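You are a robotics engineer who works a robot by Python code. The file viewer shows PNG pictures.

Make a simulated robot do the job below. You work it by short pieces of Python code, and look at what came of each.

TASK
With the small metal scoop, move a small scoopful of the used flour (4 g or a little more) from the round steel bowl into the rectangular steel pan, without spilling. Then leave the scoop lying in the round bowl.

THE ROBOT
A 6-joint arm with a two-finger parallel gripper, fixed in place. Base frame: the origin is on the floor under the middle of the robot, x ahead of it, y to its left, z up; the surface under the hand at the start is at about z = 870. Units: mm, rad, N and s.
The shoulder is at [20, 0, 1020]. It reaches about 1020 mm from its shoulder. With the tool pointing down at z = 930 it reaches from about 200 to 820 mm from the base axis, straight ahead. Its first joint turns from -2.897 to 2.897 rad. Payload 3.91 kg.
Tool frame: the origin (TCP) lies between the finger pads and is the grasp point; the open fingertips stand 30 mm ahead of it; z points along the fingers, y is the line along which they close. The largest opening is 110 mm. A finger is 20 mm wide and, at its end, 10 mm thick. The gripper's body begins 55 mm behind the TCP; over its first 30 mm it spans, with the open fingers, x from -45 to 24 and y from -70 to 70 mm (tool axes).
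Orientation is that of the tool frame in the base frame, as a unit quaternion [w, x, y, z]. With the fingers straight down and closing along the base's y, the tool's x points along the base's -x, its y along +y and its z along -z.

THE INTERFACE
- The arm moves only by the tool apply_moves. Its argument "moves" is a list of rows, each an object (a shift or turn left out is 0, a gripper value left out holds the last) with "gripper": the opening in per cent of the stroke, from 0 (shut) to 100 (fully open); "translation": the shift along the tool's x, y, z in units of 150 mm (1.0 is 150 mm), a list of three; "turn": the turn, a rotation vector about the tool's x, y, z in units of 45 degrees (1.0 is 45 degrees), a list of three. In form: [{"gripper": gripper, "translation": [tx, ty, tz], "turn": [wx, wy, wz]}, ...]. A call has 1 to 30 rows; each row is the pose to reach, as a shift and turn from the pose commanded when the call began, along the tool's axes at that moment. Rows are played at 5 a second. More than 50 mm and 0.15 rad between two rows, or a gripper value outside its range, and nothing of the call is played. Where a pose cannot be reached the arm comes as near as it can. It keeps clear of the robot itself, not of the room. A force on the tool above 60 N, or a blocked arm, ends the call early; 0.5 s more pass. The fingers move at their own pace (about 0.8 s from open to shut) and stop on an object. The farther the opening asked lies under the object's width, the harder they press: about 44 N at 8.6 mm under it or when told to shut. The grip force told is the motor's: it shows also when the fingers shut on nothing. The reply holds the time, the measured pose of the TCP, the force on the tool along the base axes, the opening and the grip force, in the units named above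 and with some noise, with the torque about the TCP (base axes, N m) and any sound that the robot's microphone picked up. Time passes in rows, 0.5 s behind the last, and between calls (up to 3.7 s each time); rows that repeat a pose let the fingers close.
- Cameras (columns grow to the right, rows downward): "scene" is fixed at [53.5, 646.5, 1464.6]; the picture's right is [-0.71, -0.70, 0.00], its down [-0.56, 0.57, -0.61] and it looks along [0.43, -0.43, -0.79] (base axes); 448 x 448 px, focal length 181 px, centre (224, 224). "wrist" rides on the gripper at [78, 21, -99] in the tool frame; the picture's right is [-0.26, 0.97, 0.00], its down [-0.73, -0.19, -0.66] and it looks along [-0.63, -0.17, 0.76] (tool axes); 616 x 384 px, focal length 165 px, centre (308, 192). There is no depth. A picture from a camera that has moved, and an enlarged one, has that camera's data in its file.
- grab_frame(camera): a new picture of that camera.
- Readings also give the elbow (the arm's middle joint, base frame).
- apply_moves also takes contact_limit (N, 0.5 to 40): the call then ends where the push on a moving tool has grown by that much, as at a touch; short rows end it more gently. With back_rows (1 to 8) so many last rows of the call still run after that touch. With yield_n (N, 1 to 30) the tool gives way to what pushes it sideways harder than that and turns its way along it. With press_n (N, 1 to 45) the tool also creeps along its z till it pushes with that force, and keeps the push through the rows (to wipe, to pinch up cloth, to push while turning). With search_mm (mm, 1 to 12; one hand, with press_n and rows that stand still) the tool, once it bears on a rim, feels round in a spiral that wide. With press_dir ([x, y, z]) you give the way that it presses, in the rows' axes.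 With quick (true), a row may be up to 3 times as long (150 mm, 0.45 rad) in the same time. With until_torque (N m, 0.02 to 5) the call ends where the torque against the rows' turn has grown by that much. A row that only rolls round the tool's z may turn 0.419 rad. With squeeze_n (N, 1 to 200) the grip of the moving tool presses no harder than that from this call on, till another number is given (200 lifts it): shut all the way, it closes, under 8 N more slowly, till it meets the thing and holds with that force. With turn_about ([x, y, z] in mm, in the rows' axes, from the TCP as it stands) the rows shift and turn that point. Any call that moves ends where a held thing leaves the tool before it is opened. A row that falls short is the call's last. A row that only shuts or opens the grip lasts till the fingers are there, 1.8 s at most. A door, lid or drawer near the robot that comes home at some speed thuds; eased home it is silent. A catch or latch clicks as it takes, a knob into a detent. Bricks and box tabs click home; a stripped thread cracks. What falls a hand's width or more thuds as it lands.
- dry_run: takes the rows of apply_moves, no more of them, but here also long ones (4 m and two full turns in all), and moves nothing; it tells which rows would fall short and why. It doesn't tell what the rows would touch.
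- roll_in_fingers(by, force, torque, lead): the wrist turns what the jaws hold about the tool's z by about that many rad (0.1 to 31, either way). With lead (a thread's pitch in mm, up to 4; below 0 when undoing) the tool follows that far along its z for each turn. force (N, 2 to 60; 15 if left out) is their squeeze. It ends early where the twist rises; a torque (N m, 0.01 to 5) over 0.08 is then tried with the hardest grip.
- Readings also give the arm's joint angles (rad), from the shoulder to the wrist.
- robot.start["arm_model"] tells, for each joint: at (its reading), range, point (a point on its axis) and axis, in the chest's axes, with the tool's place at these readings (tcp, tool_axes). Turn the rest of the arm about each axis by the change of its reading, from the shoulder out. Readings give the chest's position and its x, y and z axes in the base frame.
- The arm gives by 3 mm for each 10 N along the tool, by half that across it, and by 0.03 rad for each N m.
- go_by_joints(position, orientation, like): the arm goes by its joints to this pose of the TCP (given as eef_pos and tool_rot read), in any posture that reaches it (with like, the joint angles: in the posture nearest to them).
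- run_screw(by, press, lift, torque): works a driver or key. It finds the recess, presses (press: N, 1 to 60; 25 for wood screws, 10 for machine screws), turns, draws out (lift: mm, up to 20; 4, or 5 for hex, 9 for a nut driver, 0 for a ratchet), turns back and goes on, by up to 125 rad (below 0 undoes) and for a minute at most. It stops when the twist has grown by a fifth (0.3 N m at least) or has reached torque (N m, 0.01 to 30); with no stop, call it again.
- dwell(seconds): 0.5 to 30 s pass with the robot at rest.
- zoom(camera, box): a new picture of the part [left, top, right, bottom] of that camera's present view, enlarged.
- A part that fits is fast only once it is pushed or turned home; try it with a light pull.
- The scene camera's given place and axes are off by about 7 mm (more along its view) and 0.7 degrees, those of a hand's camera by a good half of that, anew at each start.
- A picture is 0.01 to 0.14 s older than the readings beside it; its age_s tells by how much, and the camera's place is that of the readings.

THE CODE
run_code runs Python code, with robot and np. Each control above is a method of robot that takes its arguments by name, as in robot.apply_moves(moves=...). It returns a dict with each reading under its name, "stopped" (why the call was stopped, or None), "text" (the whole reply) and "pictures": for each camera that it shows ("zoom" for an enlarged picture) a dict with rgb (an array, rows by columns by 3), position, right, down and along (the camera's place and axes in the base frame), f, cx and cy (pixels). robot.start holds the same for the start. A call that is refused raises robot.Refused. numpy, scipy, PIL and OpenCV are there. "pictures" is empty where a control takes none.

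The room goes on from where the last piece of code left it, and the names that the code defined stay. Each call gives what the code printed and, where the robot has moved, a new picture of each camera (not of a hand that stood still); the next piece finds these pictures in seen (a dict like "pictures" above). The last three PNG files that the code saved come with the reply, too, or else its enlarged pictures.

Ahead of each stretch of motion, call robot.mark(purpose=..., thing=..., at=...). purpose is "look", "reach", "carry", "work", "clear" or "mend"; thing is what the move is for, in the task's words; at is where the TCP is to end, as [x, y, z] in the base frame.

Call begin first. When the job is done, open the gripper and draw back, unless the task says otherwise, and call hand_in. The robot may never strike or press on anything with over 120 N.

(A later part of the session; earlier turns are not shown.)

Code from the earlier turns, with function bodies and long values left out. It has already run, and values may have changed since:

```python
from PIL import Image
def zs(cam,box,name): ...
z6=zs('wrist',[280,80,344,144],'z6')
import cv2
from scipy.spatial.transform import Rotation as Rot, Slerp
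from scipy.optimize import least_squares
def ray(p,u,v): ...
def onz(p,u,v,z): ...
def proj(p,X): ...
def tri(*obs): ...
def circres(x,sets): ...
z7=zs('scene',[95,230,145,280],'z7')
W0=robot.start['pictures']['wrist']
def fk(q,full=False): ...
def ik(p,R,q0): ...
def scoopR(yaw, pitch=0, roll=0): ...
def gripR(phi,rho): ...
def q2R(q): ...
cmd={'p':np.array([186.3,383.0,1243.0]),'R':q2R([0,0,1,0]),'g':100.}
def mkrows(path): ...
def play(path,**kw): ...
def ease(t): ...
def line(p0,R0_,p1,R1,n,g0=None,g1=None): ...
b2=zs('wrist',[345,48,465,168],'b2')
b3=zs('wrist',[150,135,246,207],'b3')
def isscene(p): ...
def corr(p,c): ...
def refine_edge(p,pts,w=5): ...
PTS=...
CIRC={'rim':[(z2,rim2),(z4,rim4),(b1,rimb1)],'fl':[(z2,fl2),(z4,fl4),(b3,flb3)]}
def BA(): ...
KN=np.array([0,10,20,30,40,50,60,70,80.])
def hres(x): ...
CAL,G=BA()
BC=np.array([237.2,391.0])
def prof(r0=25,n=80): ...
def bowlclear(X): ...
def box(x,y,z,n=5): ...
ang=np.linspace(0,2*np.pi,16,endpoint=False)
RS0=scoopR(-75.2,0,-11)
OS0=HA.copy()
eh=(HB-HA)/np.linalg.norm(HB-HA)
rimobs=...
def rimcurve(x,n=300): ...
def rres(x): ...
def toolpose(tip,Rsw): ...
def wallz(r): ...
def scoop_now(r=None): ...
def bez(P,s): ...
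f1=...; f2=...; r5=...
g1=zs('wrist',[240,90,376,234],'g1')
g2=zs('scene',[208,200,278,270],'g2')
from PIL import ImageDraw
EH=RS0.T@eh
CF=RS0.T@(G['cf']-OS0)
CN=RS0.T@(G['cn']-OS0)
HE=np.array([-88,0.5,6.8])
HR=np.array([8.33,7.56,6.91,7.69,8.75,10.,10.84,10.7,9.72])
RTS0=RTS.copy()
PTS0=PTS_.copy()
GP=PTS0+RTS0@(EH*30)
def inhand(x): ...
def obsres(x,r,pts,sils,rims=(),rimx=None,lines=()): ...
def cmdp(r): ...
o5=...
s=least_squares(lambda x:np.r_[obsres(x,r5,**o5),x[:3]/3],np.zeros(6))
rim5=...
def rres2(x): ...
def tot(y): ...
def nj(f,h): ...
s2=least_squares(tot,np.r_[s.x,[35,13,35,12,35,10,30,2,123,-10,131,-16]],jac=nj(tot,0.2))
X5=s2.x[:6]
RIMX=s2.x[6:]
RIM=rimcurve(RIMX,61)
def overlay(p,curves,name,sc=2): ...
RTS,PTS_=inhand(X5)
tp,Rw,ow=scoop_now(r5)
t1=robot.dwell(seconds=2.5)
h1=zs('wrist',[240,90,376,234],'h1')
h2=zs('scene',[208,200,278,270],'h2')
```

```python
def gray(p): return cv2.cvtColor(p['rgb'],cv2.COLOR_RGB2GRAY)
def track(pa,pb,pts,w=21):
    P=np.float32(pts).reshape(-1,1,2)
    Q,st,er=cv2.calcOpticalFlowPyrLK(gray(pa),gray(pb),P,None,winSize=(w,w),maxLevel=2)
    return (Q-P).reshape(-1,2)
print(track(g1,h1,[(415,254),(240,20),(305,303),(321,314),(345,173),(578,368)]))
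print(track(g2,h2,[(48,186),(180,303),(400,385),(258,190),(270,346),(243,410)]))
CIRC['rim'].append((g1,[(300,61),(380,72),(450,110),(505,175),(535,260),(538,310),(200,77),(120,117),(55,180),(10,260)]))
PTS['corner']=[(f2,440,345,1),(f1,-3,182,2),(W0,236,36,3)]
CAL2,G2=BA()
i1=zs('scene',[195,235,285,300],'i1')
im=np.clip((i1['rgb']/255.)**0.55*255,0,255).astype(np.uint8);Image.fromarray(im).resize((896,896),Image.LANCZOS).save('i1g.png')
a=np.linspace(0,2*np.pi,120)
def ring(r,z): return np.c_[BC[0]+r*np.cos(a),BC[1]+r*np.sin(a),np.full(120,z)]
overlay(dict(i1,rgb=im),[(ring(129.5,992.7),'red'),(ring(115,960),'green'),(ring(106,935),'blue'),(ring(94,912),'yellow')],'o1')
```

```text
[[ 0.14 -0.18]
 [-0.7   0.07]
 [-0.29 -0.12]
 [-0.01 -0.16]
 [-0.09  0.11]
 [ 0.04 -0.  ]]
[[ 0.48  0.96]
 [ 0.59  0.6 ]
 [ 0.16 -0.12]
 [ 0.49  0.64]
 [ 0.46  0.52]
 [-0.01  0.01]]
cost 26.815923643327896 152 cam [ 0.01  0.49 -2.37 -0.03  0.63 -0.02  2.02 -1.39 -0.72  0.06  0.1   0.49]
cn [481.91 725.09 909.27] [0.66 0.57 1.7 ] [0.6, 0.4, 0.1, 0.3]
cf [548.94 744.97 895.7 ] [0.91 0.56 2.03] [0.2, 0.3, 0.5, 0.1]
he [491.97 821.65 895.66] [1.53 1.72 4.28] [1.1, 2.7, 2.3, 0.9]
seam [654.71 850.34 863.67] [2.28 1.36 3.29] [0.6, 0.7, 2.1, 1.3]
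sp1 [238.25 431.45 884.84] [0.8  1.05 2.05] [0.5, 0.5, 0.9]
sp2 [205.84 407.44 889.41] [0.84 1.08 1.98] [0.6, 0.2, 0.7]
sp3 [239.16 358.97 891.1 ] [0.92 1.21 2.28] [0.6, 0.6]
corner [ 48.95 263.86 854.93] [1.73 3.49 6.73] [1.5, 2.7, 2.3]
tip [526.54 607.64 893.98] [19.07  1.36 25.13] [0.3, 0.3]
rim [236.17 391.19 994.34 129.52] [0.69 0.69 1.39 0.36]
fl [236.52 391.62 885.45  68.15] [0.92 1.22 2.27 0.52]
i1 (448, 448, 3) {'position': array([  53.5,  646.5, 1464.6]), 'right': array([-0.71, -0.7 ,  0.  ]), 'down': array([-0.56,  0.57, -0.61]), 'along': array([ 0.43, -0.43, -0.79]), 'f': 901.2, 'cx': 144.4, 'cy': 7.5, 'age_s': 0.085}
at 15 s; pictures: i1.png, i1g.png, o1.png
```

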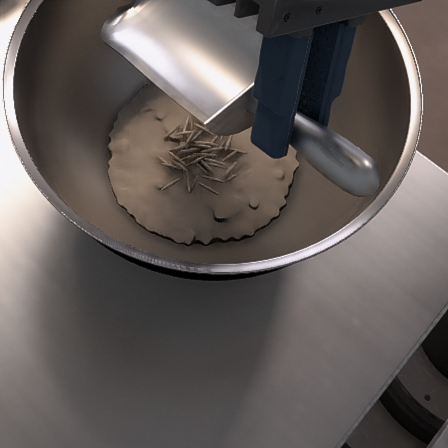

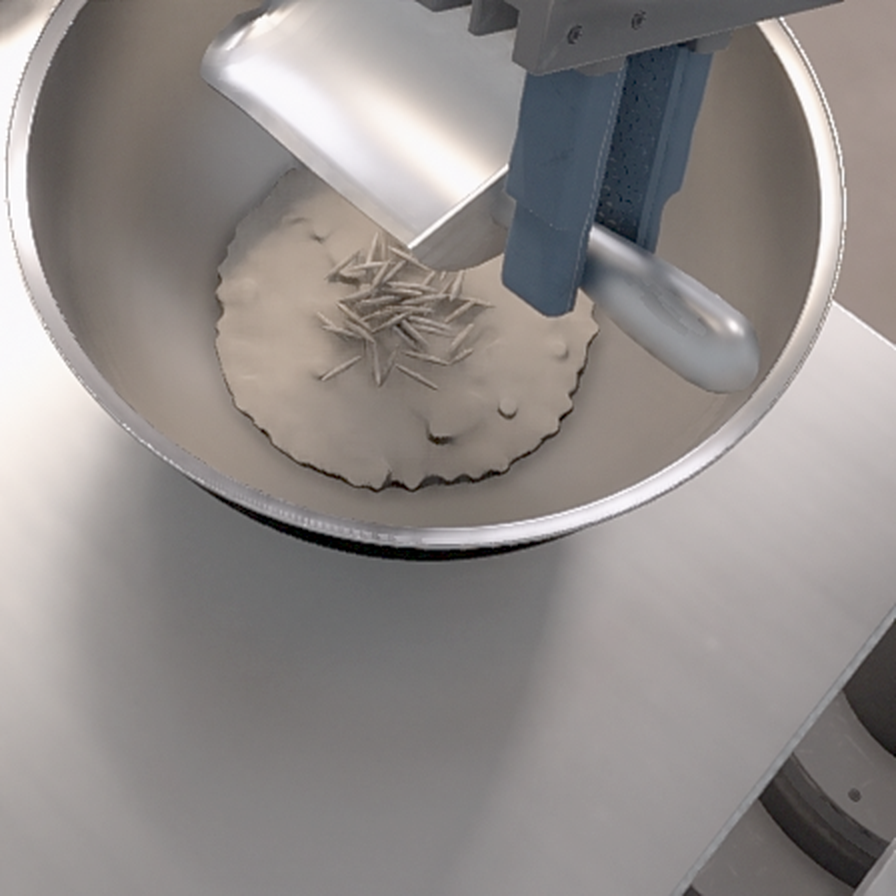

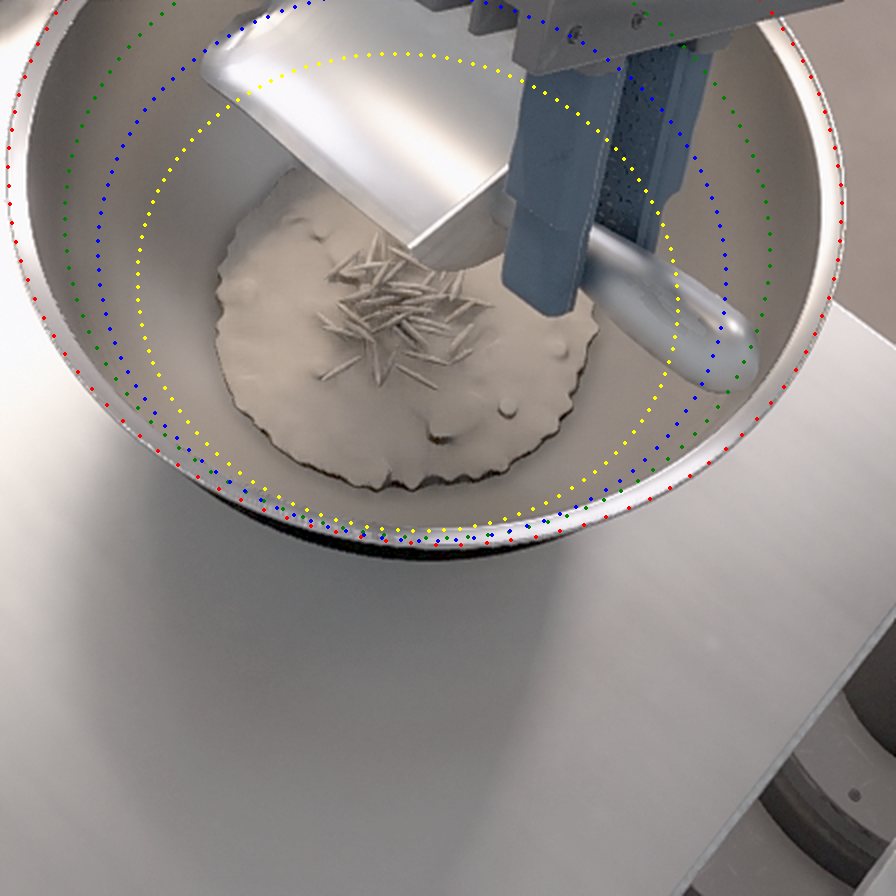

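```python
r=robot.grab_frame(camera='scene');print(r.keys(),r['text'])
for nm,obs in {'lumpA':[(z6,298,70),(b3,155,134),(g2,243,405)],'lumpB':[(z6,228,97),(b3,134,205),(g2,272,372)],'pit':[(z6,342,302),(b3,430,261),(g2,122,296)],'notch':[(z6,430,66),(b3,252,24),(g2,167,449)]}.items():
    print(nm,tri(*[(corr(p,CAL2),u,v) for p,u,v in obs]))
for u,v in [(215,496),(260,520),(320,544),(380,557),(430,561),(480,557),(530,548),(560,538)]:
    o,d=ray(corr(i1,CAL2),u/2,v/2)
    print([round(float(np.linalg.norm((o+d*(z-o[2])/d[2])[:2]-G2['rim'][:2])),1) for z in (880,900,920,940,960,980)])
def ortho(p,z,c,half=80,sc=5,cal=None):
    g=(np.arange(2*half*sc)+.5)/sc-half;X,Y=np.meshgrid(g+c[0],-g+c[1])
    uv=proj(corr(p,CAL2 if cal is None else cal),np.c_[X.ravel(),Y.ravel(),np.full(X.size,z)]).astype(np.float32)-0.5
    return cv2.remap(p['rgb'],uv[:,0].reshape(X.shape),uv[:,1].reshape(X.shape),cv2.INTER_CUBIC)
def enh(im,lo=1,hi=99.7):
    a,b=np.percentile(im,[lo,hi]);return np.clip((im-a)/(b-a)*255,0,255).astype(np.uint8)
Image.fromarray(enh(ortho(z6,889,G2['rim'][:2],50,9))).save('o1.png');Image.fromarray(enh(ortho(b3,889,G2['rim'][:2],50,9))).save('o2.png')
```

```text
dict_keys(['stopped', 'text', 'taken', 'pictures']) taken
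lumpA (array([184.01, 395.42, 887.91]), [0.7, 0.3, 0.5])
lumpB (array([185.66, 366.35, 887.16]), [0.7, 1.5, 1.9])
pit (array([278.77, 391.3 , 886.09]), [0.4, 0.3, 0.5])
notch (array([196.9 , 445.8 , 886.51]), [1.3, 2.9, 3.8])
[95.5, 101.2, 107.2, 113.5, 120.1, 126.9]
[92.4, 99.1, 106.0, 113.0, 120.2, 127.4]
[90.6, 98.1, 105.7, 113.2, 120.8, 128.4]
[90.3, 97.9, 105.6, 113.3, 121.0, 128.7]
[91.1, 98.5, 106.0, 113.6, 121.1, 128.7]
[92.2, 99.1, 106.2, 113.3, 120.6, 127.9]
[94.9, 100.8, 107.1, 113.6, 120.4, 127.3]
[96.6, 101.9, 107.5, 113.5, 119.9, 126.4]
at 15 s; pictures: o1.png, o2.png
```

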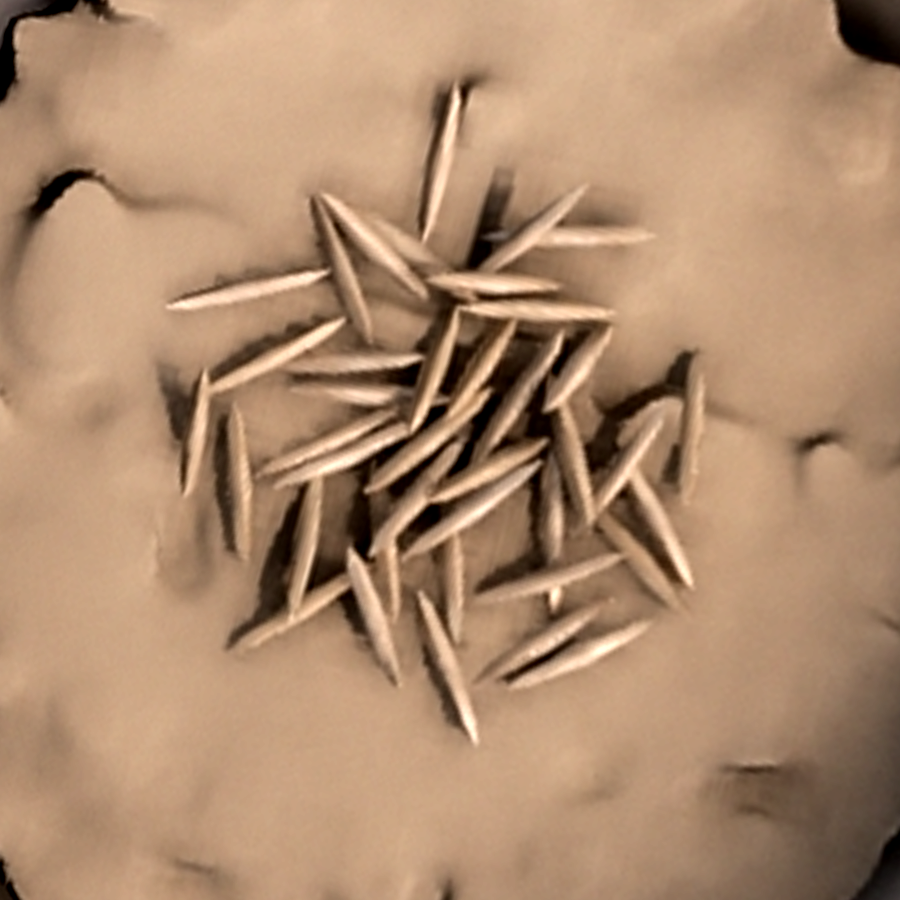

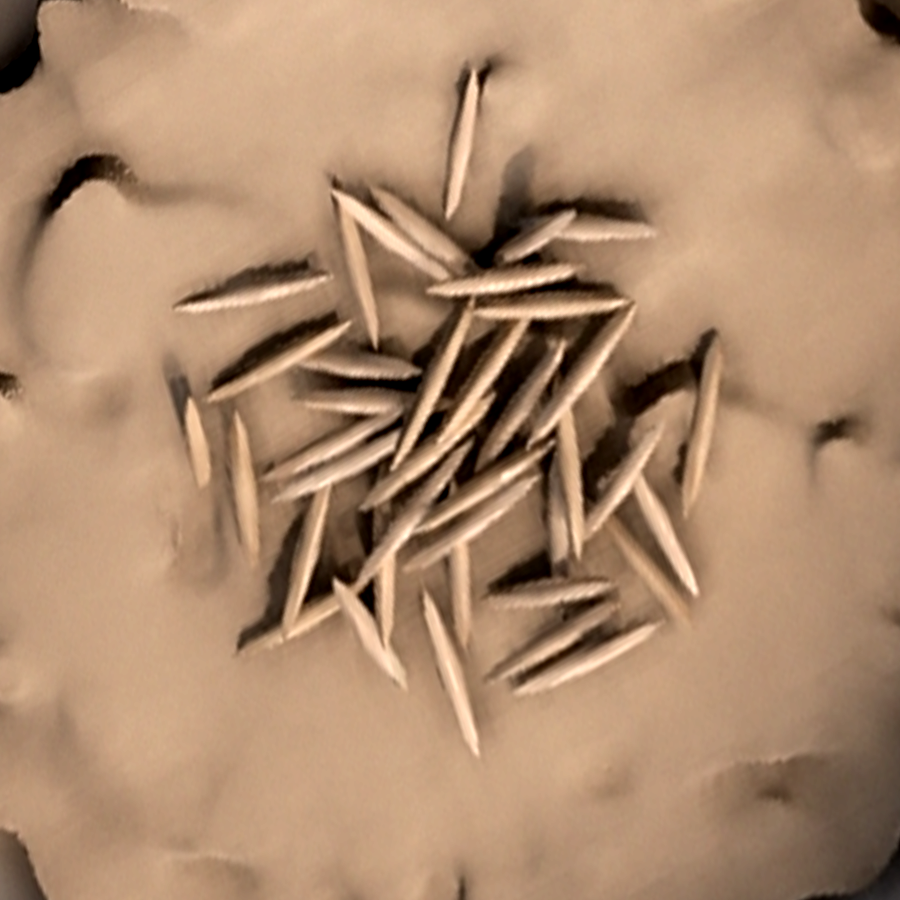

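```python
CAL1=CAL.copy();BC=np.array([236.6,391.2]);ZR=993.5
from scipy.interpolate import PchipInterpolator
K=np.array([(0,871),(35,871.5),(50,875),(69,883),(85,896),(100,916),(111.5,940),(117.5,965),(120.5,993)],float)
t=np.r_[0,np.cumsum(np.linalg.norm(np.diff(K,axis=0),axis=1))]
PROF=np.r_[PchipInterpolator(t,K)(np.linspace(0,t[-1],160)),np.c_[np.linspace(122,130,6),np.full(6,ZR+0.5)]]
TIP=np.array([131.3,0,-10.5])
aa=np.linspace(0,np.pi,13)
BODY=np.concatenate([np.c_[np.full(13,x),w*np.sign(np.cos(aa))*np.abs(np.cos(aa))**.8,top-(top-bot)*np.sin(aa)**.8] for x,w,top,bot in [(0,36,13,-21),(20,37,14,-21),(40,37.5,16,-21),(60,38,18,-21),(80,38.5,15,-20),(100,36.5,8,-19),(112,32,2,-17)]])
HANDLE=np.concatenate([EH*t+np.c_[np.zeros(16),np.cos(ang),np.sin(ang)]*r for t,r in zip(list(KN)+[87],list(HR)+[5])])
HAND=np.r_[box((-45,24),(-70,70),(-85,-55)),box((-40,24),(-62,62),(-115,-85),4),box((-12,12),(-27,27),(-55,5),4),box((-10,10),(-19,19),(5,30),3),
  np.concatenate([np.c_[42*np.cos(ang),42*np.sin(ang),np.full(16,z)] for z in np.arange(-110,-180,-10)]),
  np.concatenate([np.c_[62*np.cos(ang),62*np.sin(ang),np.full(16,z)] for z in np.arange(-175,-245,-10)]),
  box((60,115),(-5,50),(-135,-82),3)]
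YAW=-10.;H=np.array([np.cos(np.radians(YAW)),np.sin(np.radians(YAW))]);Lf=np.array([-H[1],H[0]])
def pose(rr,z,th,roll=0,lat=0,yaw=None): return toolpose(np.r_[BC+H*rr+Lf*lat,z],scoopR(YAW if yaw is None else yaw,th,roll))
def clear(p,R):
    Rw=R@RTS;ow=p+R@PTS_
    return np.array([bowlclear(HAND@R.T+p).min(),bowlclear(HANDLE@Rw.T+ow).min(),bowlclear(BODY@Rw.T+ow).min(),bowlclear(RIM@Rw.T+ow).min()])
q=np.array(t1['joint angles'])
for rr,z,th in [(-34,884,60),(-34,884,56),(-34,884,52),(-34,884,48),(-20,884,48),(0,884,46),(0,884,42),(30,884,40),(60,884,36),(69,884,30),(85,897,24),(100,917,18),(110,940,12),(114,965,5)]:
    p,R=pose(rr,z,th);q,e=ik(p,R,q);print(rr,z,th,clear(p,R),q,round(e,1))
```

```text
-34 884 60 [10.52 23.46 11.72 12.97] [-0.78  0.39  0.    2.    1.28  1.35  0.52] 0.0
-34 884 56 [ 6.03 14.7   4.01 13.06] [-0.81  0.36  0.    2.02  1.26  1.28  0.51] 0.0
-34 884 52 [ 1.18  5.23 -3.52 13.16] [-0.85  0.33  0.    2.04  1.25  1.21  0.51] 0.0
-34 884 48 [ -3.58  -2.59 -10.73  12.08] [-0.89  0.3   0.    2.06  1.24  1.13  0.5 ] 0.0
-20 884 48 [-3.    7.45  3.17 13.55] [-0.86  0.31  0.    2.04  1.22  1.15  0.5 ] 0.0
0 884 46 [ 4.19 16.15 19.44 13.72] [-0.83  0.32  0.    2.02  1.18  1.15  0.49] 0.0
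0 884 42 [-4.11  4.95 12.59 13.81] [-0.87  0.3   0.    2.04  1.17  1.07  0.49] 0.0
30 884 40 [12.29 18.15 20.38 13.47] [-0.82  0.32  0.    2.01  1.12  1.08  0.47] 0.0
60 884 36 [10.41 24.88 17.1   5.33] [-0.79  0.33  0.    1.99  1.07  1.05  0.45] 0.0
69 884 30 [ 9.4  10.57 12.67  1.22] [-0.83  0.31  0.    2.02  1.04  0.94  0.44] 0.0
85 897 24 [10.41 11.98 14.99  0.85] [-0.85  0.28  0.    2.02  0.97  0.86  0.46] 0.0
100 917 18 [16.81 17.22 15.56  0.44] [-0.88  0.24  0.    2.03  0.89  0.79  0.51] 0.0
110 940 12 [23.77 20.27 16.31  1.28] [-0.92  0.2   0.    2.03  0.79  0.72  0.58] 0.0
114 965 5 [30.9  18.66 18.19  3.16] [-0.98  0.15  0.    2.04  0.64  0.63  0.7 ] 0.0
at 15 s; pictures: none, as the robot has not moved
```

```python
tp0,Rw0,_=scoop_now();e0=Rot.from_matrix(Rw0).as_euler('ZYX',degrees=True);print(tp0,e0)
tp1=np.r_[BC+H*-34,899];path=[];N=16;cl=[]
for i in range(1,N+1):
    s=ease(i/N);s2=ease(min(1,i/(N-3)))
    tp=bez([tp0,tp0+np.r_[H*-60,-25],tp1+[5,0,45],tp1],s);e=e0+(np.array([YAW,59,0])-e0)*s2
    p,R=toolpose(tp,scoopR(*e));path.append((p,R,0));cl.append(clear(p,R));print(p,cl[-1])
d=robot.dry_run(moves=mkrows(path));print(d['text'])
if 'every row is in reach' in d['text'] and np.min(cl)>6:
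    robot.mark(purpose='work',thing='used flour',at=[float(x) for x in pose(-34,884,59)[0]])
    r6=play(path)
    j1=zs('wrist',[240,90,376,234],'j1')
    j2=zs('scene',[205,210,280,285],'j2')
```

```text
[315.62 386.45 991.35] [-9.09 13.44 -7.94]
[ 169.12  404.43 1058.1 ] [46.95 49.83 48.72 41.89]
[ 166.11  404.88 1061.08] [47.38 53.27 52.49 47.04]
[ 161.88  405.39 1065.35] [49.03 57.47 57.17 54.63]
[ 157.18  405.77 1070.29] [51.62 61.93 53.36 63.44]
[ 152.74  405.83 1075.19] [53.   63.62 50.6  71.16]
[ 149.16  405.46 1079.36] [54.99 62.34 48.77 73.39]
[ 146.83  404.62 1082.16] [57.42 61.16 48.   71.98]
[ 145.87  403.37 1083.12] [59.2  59.79 44.68 69.54]
[ 146.15  401.87 1082.  ] [59.49 57.78 40.92 66.37]
[ 147.28  400.31 1078.83] [54.69 54.76 37.04 62.79]
[ 148.61  398.92 1073.9 ] [47.01 50.65 32.83 56.25]
[ 149.29  397.94 1067.71] [39.21 45.49 28.36 47.66]
[ 148.3   397.59 1060.84] [31.81 39.15 23.95 39.93]
[ 146.72  397.6  1054.61] [25.69 33.3  21.11 33.67]
[ 146.02  397.6  1050.45] [21.76 29.76 17.77 29.48]
[ 145.83  397.6  1048.94] [20.38 28.58 16.44 27.97]
every row is in reach
clock: 18.8
eef_pos: [146.7, 398.0, 1048.7]
tool_rot: [-0.495, 0.194, 0.803, 0.269]
wrist_force: [0.7, -0.2, -2.0]
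torque: [0.01, 0.03, -0.01]
grip_width: 17.0
grasp_force: 44.5
joint angles: [-0.789, 0.347, 0.0, 1.997, 1.264, 1.344, 0.562]
elbow: [102.6, 84.0, 1426.4]
joints allow a turn about the tool's z of: [2.443, -3.491]
chest position: [-0.3, 0.4, 1019.7]
chest axes: [[1.0, 0.0, 0.0], [0.0, 1.0, 0.0], [0.0, 0.0, 1.0]]
err [ 0.87  0.4  -0.24] [-0.11  0.24 -0.17]
j1 (384, 616, 3) {'position': array([ 192.7,  356.1, 1162.1]), 'right': array([ 0.67,  0.74, -0.  ]), 'down': array([ 0.66, -0.59, -0.46]), 'along': array([-0.34,  0.31, -0.89]), 'f': 439.3, 'cx': 308.0, 'cy': 272.0, 'age_s': 0.027}
j2 (448, 448, 3) {'position': array([  53.5,  646.5, 1464.6]), 'right': array([-0.71, -0.7 ,  0.  ]), 'down': array([-0.56,  0.57, -0.61]), 'along': array([ 0.43, -0.43, -0.79]), 'f': 1081.4, 'cx': 113.5, 'cy': 83.6, 'age_s': 0.085}
at 19 s; pictures: scene, wrist, j1.png, j2.png
```

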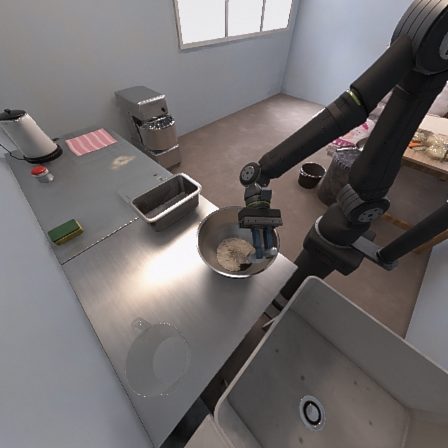

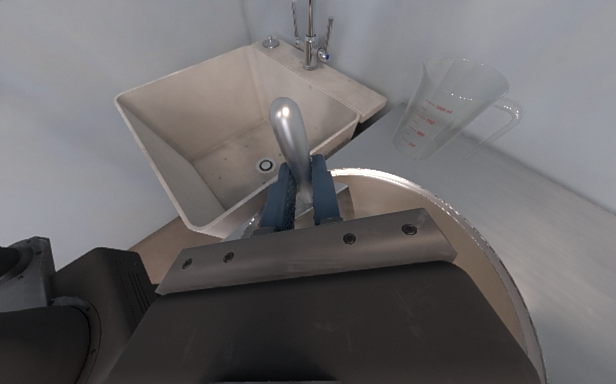

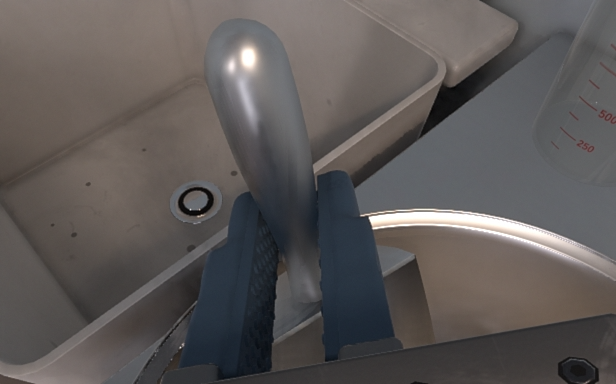

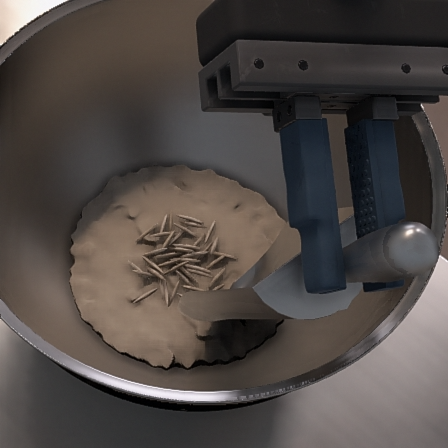

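```python
tp,Rw,ow=scoop_now(r6)
j3=zs('scene',[222,238,266,282],'j3')
overlay(dict(j3,rgb=enh(j3['rgb'])),[(RIM@Rw.T+ow,'red'),(BODY@Rw.T+ow,'yellow')],'o1')
path=[pose(-34,z,59)+(0,) for z in np.linspace(897,883,8)]
r7=play(path,contact_limit=2.5)
print(scoop_now(r7)[0])
k1=zs('wrist',[240,90,376,234],'k1')
k2=zs('scene',[210,228,266,284],'k2')
```

```text
j3 (448, 448, 3) {'position': array([  53.5,  646.5, 1464.6]), 'right': array([-0.71, -0.7 ,  0.  ]), 'down': array([-0.56,  0.57, -0.61]), 'along': array([ 0.43, -0.43, -0.79]), 'f': 1843.4, 'cx': 20.4, 'cy': -142.5, 'age_s': 0.085}
clock: 20.8
eef_pos: [145.7, 398.7, 1032.9]
tool_rot: [-0.494, 0.192, 0.805, 0.268]
wrist_force: [0.5, 0.3, -0.1]
torque: [0.01, -0.01, 0.0]
grip_width: 17.0
grasp_force: 44.4
joint angles: [-0.791, 0.382, 0.0, 2.007, 1.274, 1.33, 0.518]
elbow: [109.8, 92.1, 1421.0]
joints allow a turn about the tool's z of: [2.443, -3.491]
chest position: [-0.3, 0.4, 1019.7]
chest axes: [[1.0, 0.0, 0.0], [0.0, 1.0, 0.0], [0.0, 0.0, 1.0]]
err [-0.13  1.1  -0.04] [-0.17 -0.01  0.09]
[203.   397.84 882.97]
k1 (384, 616, 3) {'position': array([ 191.9,  355.9, 1146.1]), 'right': array([0.67, 0.74, 0.  ]), 'down': array([ 0.66, -0.59, -0.46]), 'along': array([-0.34,  0.31, -0.89]), 'f': 439.3, 'cx': 308.0, 'cy': 272.0, 'age_s': 0.022}
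k2 (448, 448, 3) {'position': array([  53.5,  646.5, 1464.6]), 'right': array([-0.71, -0.7 ,  0.  ]), 'down': array([-0.56,  0.57, -0.61]), 'along': array([ 0.43, -0.43, -0.79]), 'f': 1448.4, 'cx': 112.0, 'cy': -32.0, 'age_s': 0.086}
at 23 s; pictures: scene, wrist, o1.png, k1.png, k2.png
```

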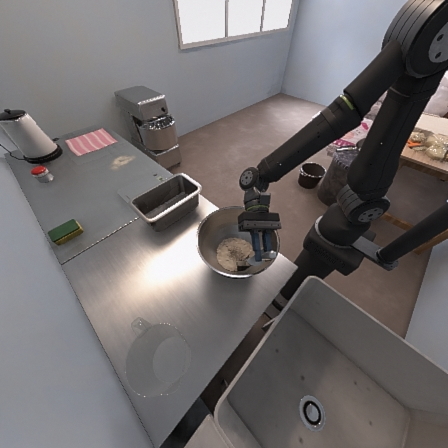

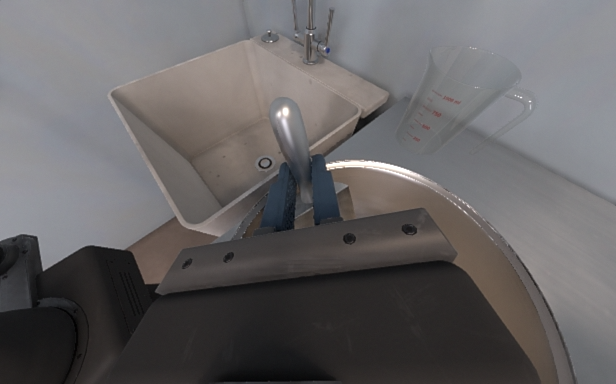

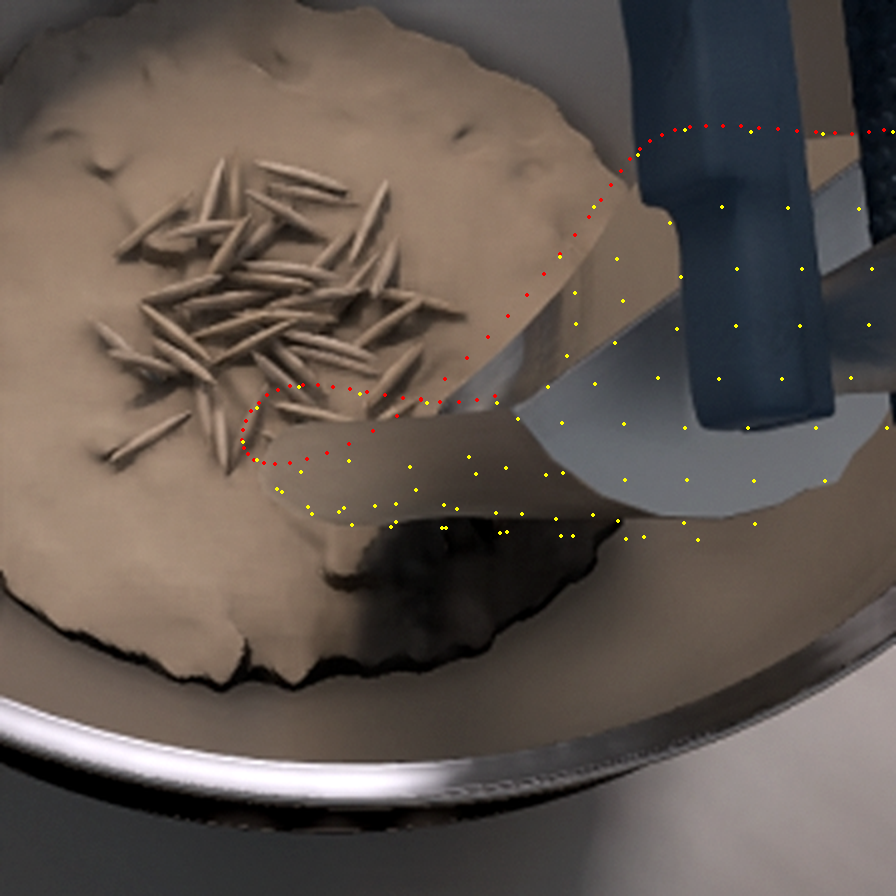

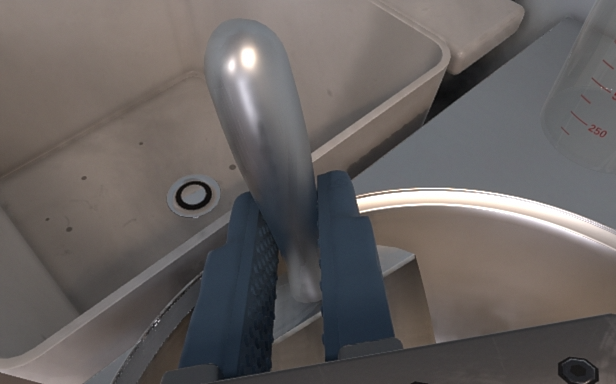

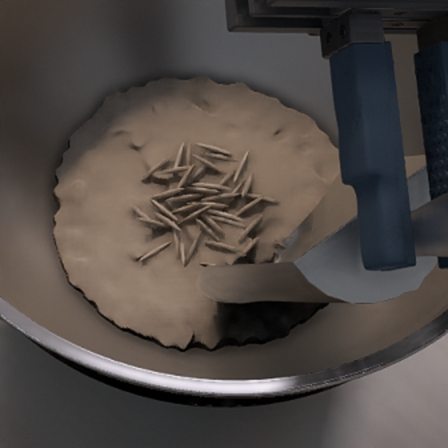

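```python
k3=zs('scene',[222,238,266,282],'k3')
Image.fromarray(enh(k3['rgb'])).resize((896,896),Image.LANCZOS).save('o2.png')
Image.fromarray(enh(j3['rgb'])).resize((896,896),Image.LANCZOS).save('o3.png')
k4=zs('wrist',[240,90,376,234],'k4')
```

```text
k3 (448, 448, 3) {'position': array([  53.5,  646.5, 1464.6]), 'right': array([-0.71, -0.7 ,  0.  ]), 'down': array([-0.56,  0.57, -0.61]), 'along': array([ 0.43, -0.43, -0.79]), 'f': 1843.4, 'cx': 20.4, 'cy': -142.5, 'age_s': 0.111}
k4 (384, 616, 3) {'position': array([ 191.9,  355.8, 1146.1]), 'right': array([0.67, 0.74, 0.  ]), 'down': array([ 0.66, -0.59, -0.46]), 'along': array([-0.34,  0.31, -0.89]), 'f': 439.3, 'cx': 308.0, 'cy': 272.0, 'age_s': 0.043}
at 29 s; pictures: o2.png, o3.png, k4.png
```

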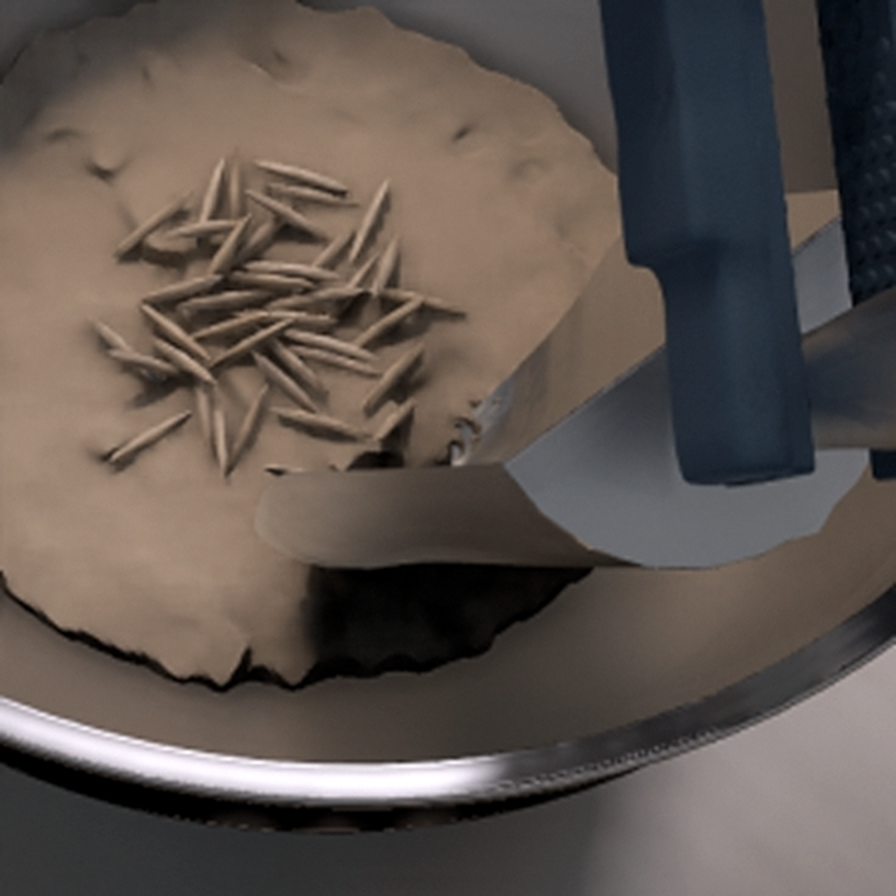

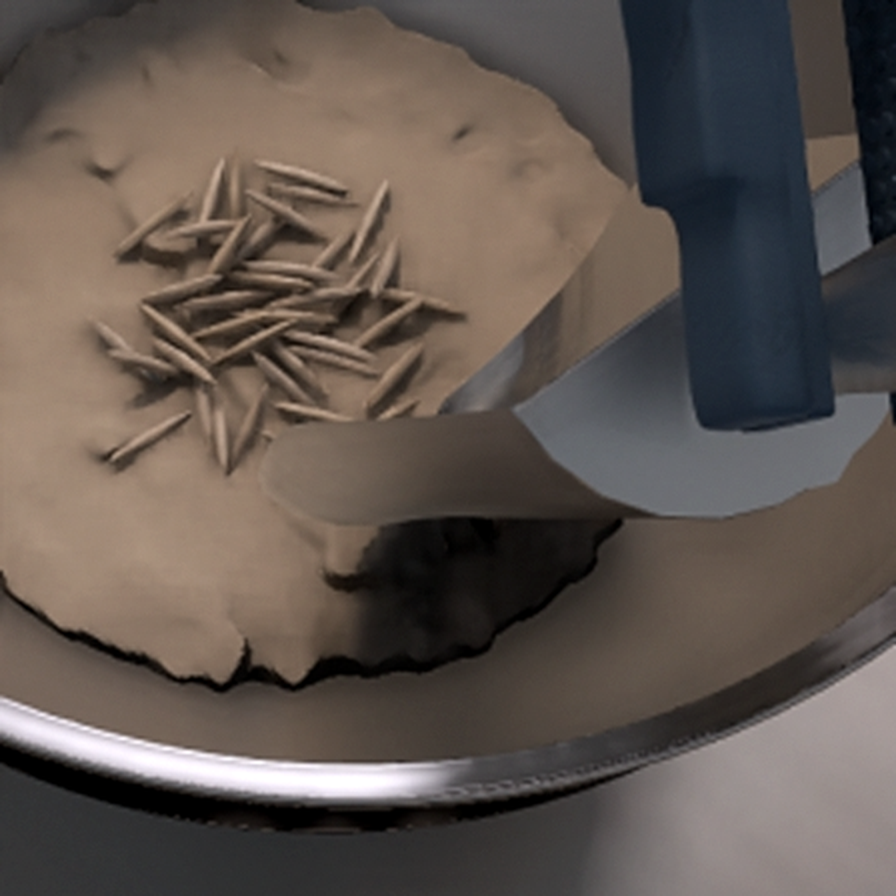

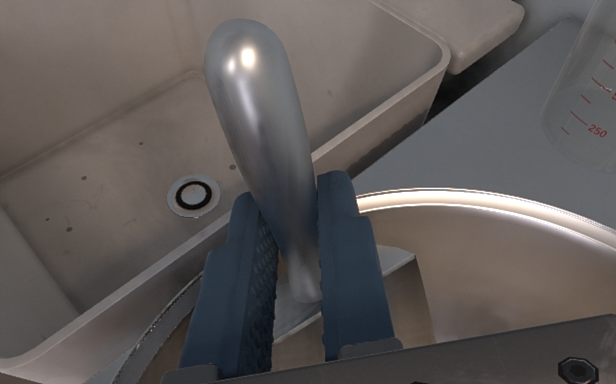

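```python
hv=lambda L:[(u/2,v/2) for u,v in L]
rim6=[(j3,+1,hv([(480,410),(430,415),(380,420),(330,421),(295,426),(272,442),(261,468),(268,492)])),(j3,-1,hv([(445,405),(490,360),(540,305),(580,252),(608,205),(626,182),(830,137)]))]
o6=dict(pts=[(CF,j1,415,254),(CF,j3,514/2,408/2)],sils=[(j1,o5['sils'][0][1],0.6),(j2,[(365,238),(385,226),(365,275),(390,277)],0.0)],lines=[(j3,hv([(600,345),(670,292),(835,177)]))])
def tot2(y):
    global CAL
    CAL=CAL2.copy();CAL[:3]+=y[18:21]
    c0=CAL.copy()
    r=np.r_[obsres(y[:6],r5,rims=rim5,rimx=y[6:18],**o5),obsres(y[:6],r6,rims=rim6,rimx=y[6:18],**o6),y[:3]/3,y[18:21]/1.5]
    CAL=CAL1
    r=np.r_[r,0.7*np.array(rres2(y[6:18]))];CAL=c0
    return r
s3=least_squares(tot2,np.r_[X5,[35,13,35,13,35,12,33,3,124,-11,131,-15],0,0,0],jac=nj(tot2,0.2),max_nfev=25);tot2(s3.x);print(s3.x,np.sqrt(np.mean(s3.fun**2)),np.abs(s3.fun).max())
X5=s3.x[:6];RIMX=s3.x[6:18];RIM=rimcurve(RIMX,61);print(RIM[:31:2])
RTS,PTS_=inhand(X5);TIP=np.array([RIMX[10],0,RIMX[11]-0.7])
tp,Rw,ow=scoop_now(r7);print(tp,(tp[:2]-BC)@H,(tp[:2]-BC)@Lf,Rot.from_matrix(Rw).as_euler('ZYX',degrees=True))
C=RIM@Rw.T+ow;print(np.c_[C,proj(corr(k3,CAL),C)*2][24:40])
overlay(dict(k3,rgb=enh(k3['rgb'])),[(C,'red')],'o1')
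tp,Rw,ow=scoop_now(r5);overlay(g2,[(RIM@Rw.T+ow,'red')],'o2')
```

```text
[ -3.79  -0.72   1.05   5.51  15.65   1.12  35.05  14.02  37.32  15.61
  37.89  16.28  36.6    8.08 129.95  -6.47 131.68  -7.52  -0.87   1.42
   1.03] 0.7080042436213784 2.1262363028732634
[[  1.    35.05  14.02]
 [ 11.17  36.12  13.9 ]
 [ 21.51  36.81  14.45]
 [ 31.96  37.23  15.34]
 [ 42.44  37.47  16.24]
 [ 52.88  37.61  16.84]
 [ 63.21  37.75  16.81]
 [ 73.36  37.98  15.83]
 [ 83.34  38.12  13.74]
 [ 93.29  37.61  10.65]
 [103.36  35.84   6.68]
 [113.22  32.39   2.18]
 [121.85  27.11  -2.12]
 [128.17  19.88  -5.48]
 [131.19  10.61  -7.19]
 [131.68  -0.    -7.52]]
[201.58 397.92 879.63] -35.65498737428409 0.5330131141253311 [-10.14  60.13  -2.14]
[[205.91 424.89 890.68 283.2  535.49]
 [205.56 421.47 886.78 296.83 533.35]
 [205.08 417.57 883.67 313.04 527.91]
 [204.47 413.19 881.51 331.89 518.68]
 [203.75 408.34 880.37 353.22 505.6 ]
 [202.97 403.17 879.97 376.21 489.73]
 [202.18 397.84 879.97 399.92 472.34]
 [201.42 392.5  880.17 423.45 454.47]
 [200.69 387.34 880.77 446.25 436.17]
 [200.   382.54 882.09 467.89 417.24]
 [199.35 378.24 884.4  488.04 397.48]
 [198.72 374.49 887.66 506.71 377.11]
 [198.09 371.25 891.69 524.   356.47]
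 [197.46 368.52 896.33 539.99 335.93]
 [196.8  366.29 901.41 554.73 315.88]
 [196.09 364.52 906.78 568.27 296.73]]
at 29 s; pictures: o1.png, o2.png
```

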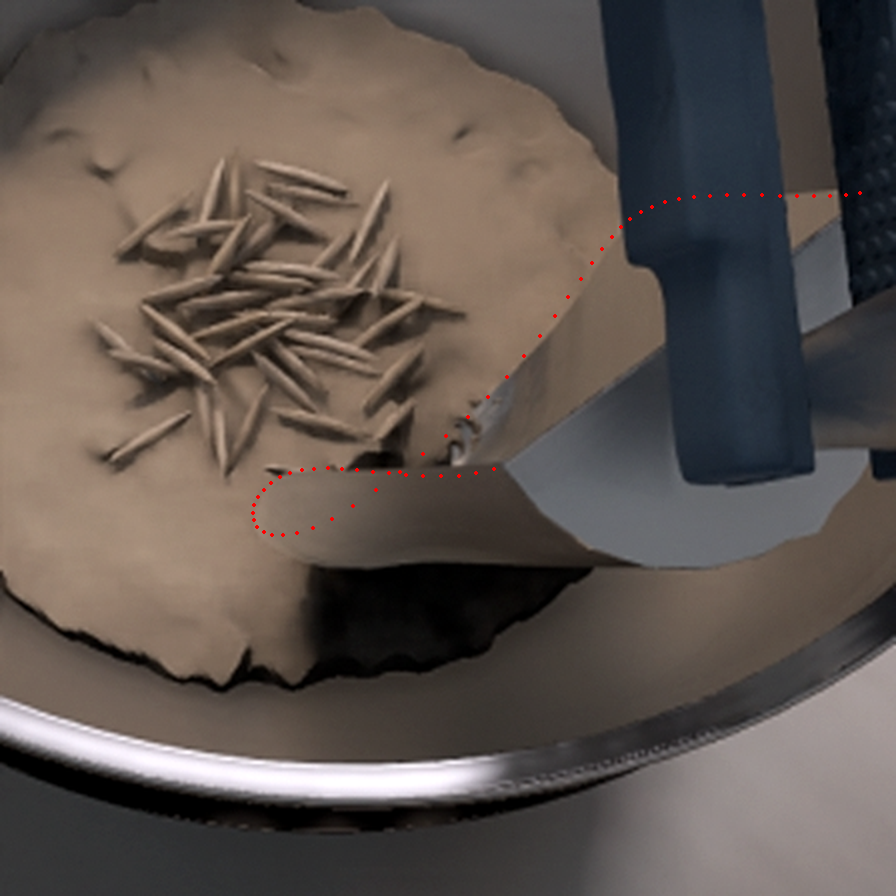

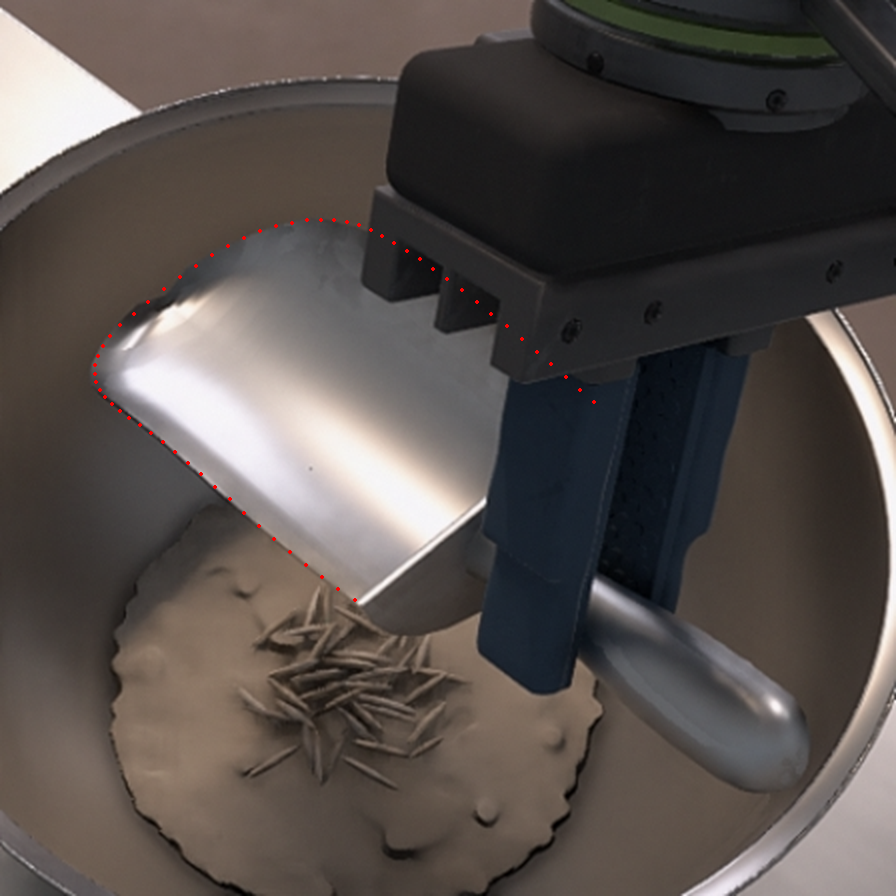

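```python
def spath(keys,n,easeit=True):
    Kk=np.array(keys,float);t=np.r_[0,np.cumsum(np.linalg.norm(np.diff(Kk[:,:3]*[1,1,1.5],axis=0),axis=1))];f=PchipInterpolator(t/t[-1],Kk)
    u=np.arange(1,n+1)/n
    if easeit: u=0.5*u+0.5*ease(u)
    return f(u)
def here():
    tp,Rw,ow=scoop_now();e=Rot.from_matrix(Rw).as_euler('ZYX',degrees=True)
    return [(tp[:2]-BC)@H,tp[2],e[1],e[2],(tp[:2]-BC)@Lf,e[0]]
print(np.array(here()))
Kp=spath([here(),[0,879,50,-1,0,YAW],[42,879.5,41,0,0,YAW]],15)
path=[pose(*k)+(0,) for k in Kp]
for k,p in zip(Kp,path): print(k,clear(*p[:2]))
robot.mark(purpose='work',thing='used flour',at=[float(x) for x in path[-1][0]])
r8=play(path,contact_limit=4)
l1=zs('wrist',[240,90,376,234],'l1')
l2=zs('scene',[208,226,260,278],'l2');Image.fromarray(enh(l2['rgb'])).resize((896,896),Image.LANCZOS).save('l2.png')
```

```text
[-35.41 879.66  60.16  -1.8   -0.16  -9.93]
[-32.45 879.56  59.21  -1.73  -0.14  -9.94] [ 9.41 19.04  9.11  8.51]
[-28.6  879.44  58.01  -1.65  -0.11  -9.95] [ 9.89 19.51 10.58  8.5 ]
[-24.01 879.32  56.6   -1.55  -0.08  -9.96] [10.51 20.45 12.4   8.49]
[-18.78 879.2   55.06  -1.43  -0.05  -9.98] [10.24 21.08 14.59  8.49]
[-13.06 879.1   53.43  -1.3   -0.03  -9.99] [10.65 21.66 17.15  8.46]
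[ -6.96 879.03  51.78  -1.16  -0.01 -10.  ] [11.52 21.64 17.79  8.45]
[ -0.62 879.    50.15  -1.01  -0.   -10.  ] [11.49 22.05 17.34  8.45]
[  5.83 879.01  48.58  -0.86   0.   -10.  ] [11.44 22.08 16.89  8.46]
[ 12.24 879.03  47.08  -0.71   0.   -10.  ] [11.44 22.34 16.45  8.46]
[ 18.49 879.08  45.68  -0.57   0.   -10.  ] [10.98 22.19 16.03  8.44]
[ 24.41 879.15  44.41  -0.43   0.   -10.  ] [10.52 22.28 15.65  8.41]
[ 29.88 879.23  43.29  -0.29   0.   -10.  ] [10.08 22.74 15.31  8.38]
[ 34.73 879.32  42.34  -0.18   0.   -10.  ] [ 9.69 22.61 15.03  8.33]
[ 38.82 879.42  41.57  -0.08   0.   -10.  ] [ 9.35 23.03 14.79  7.77]
[ 42.  879.5  41.   -0.    0.  -10. ] [ 9.08 23.7  14.62  7.02]
clock: 32.6
eef_pos: [175.4, 392.8, 1006.1]
tool_rot: [-0.346, 0.164, 0.877, 0.289]
wrist_force: [-0.9, 0.1, -0.7]
torque: [0.0, 0.05, 0.02]
grip_width: 16.9
grasp_force: 44.1
joint angles: [-0.792, 0.325, 0.0, 2.016, 1.138, 1.08, 0.436]
elbow: [94.5, 75.2, 1429.9]
joints allow a turn about the tool's z of: [2.443, -3.316]
chest position: [-0.3, 0.4, 1019.7]
chest axes: [[1.0, 0.0, 0.0], [0.0, 1.0, 0.0], [0.0, 0.0, 1.0]]
err [0.19 1.06 0.12] [ 0.05 -0.07 -0.05]
l1 (384, 616, 3) {'position': array([ 183.1,  352.9, 1128.5]), 'right': array([0.65, 0.73, 0.2 ]), 'down': array([ 0.76, -0.62, -0.2 ]), 'along': array([-0.02,  0.28, -0.96]), 'f': 439.3, 'cx': 308.0, 'cy': 272.0, 'age_s': 0.028}
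l2 (448, 448, 3) {'position': array([  53.5,  646.5, 1464.6]), 'right': array([-0.71, -0.7 ,  0.  ]), 'down': array([-0.56,  0.57, -0.61]), 'along': array([ 0.43, -0.43, -0.79]), 'f': 1559.8, 'cx': 137.8, 'cy': -17.2, 'age_s': 0.086}
at 35 s; pictures: scene, wrist, l1.png, l2.png
```

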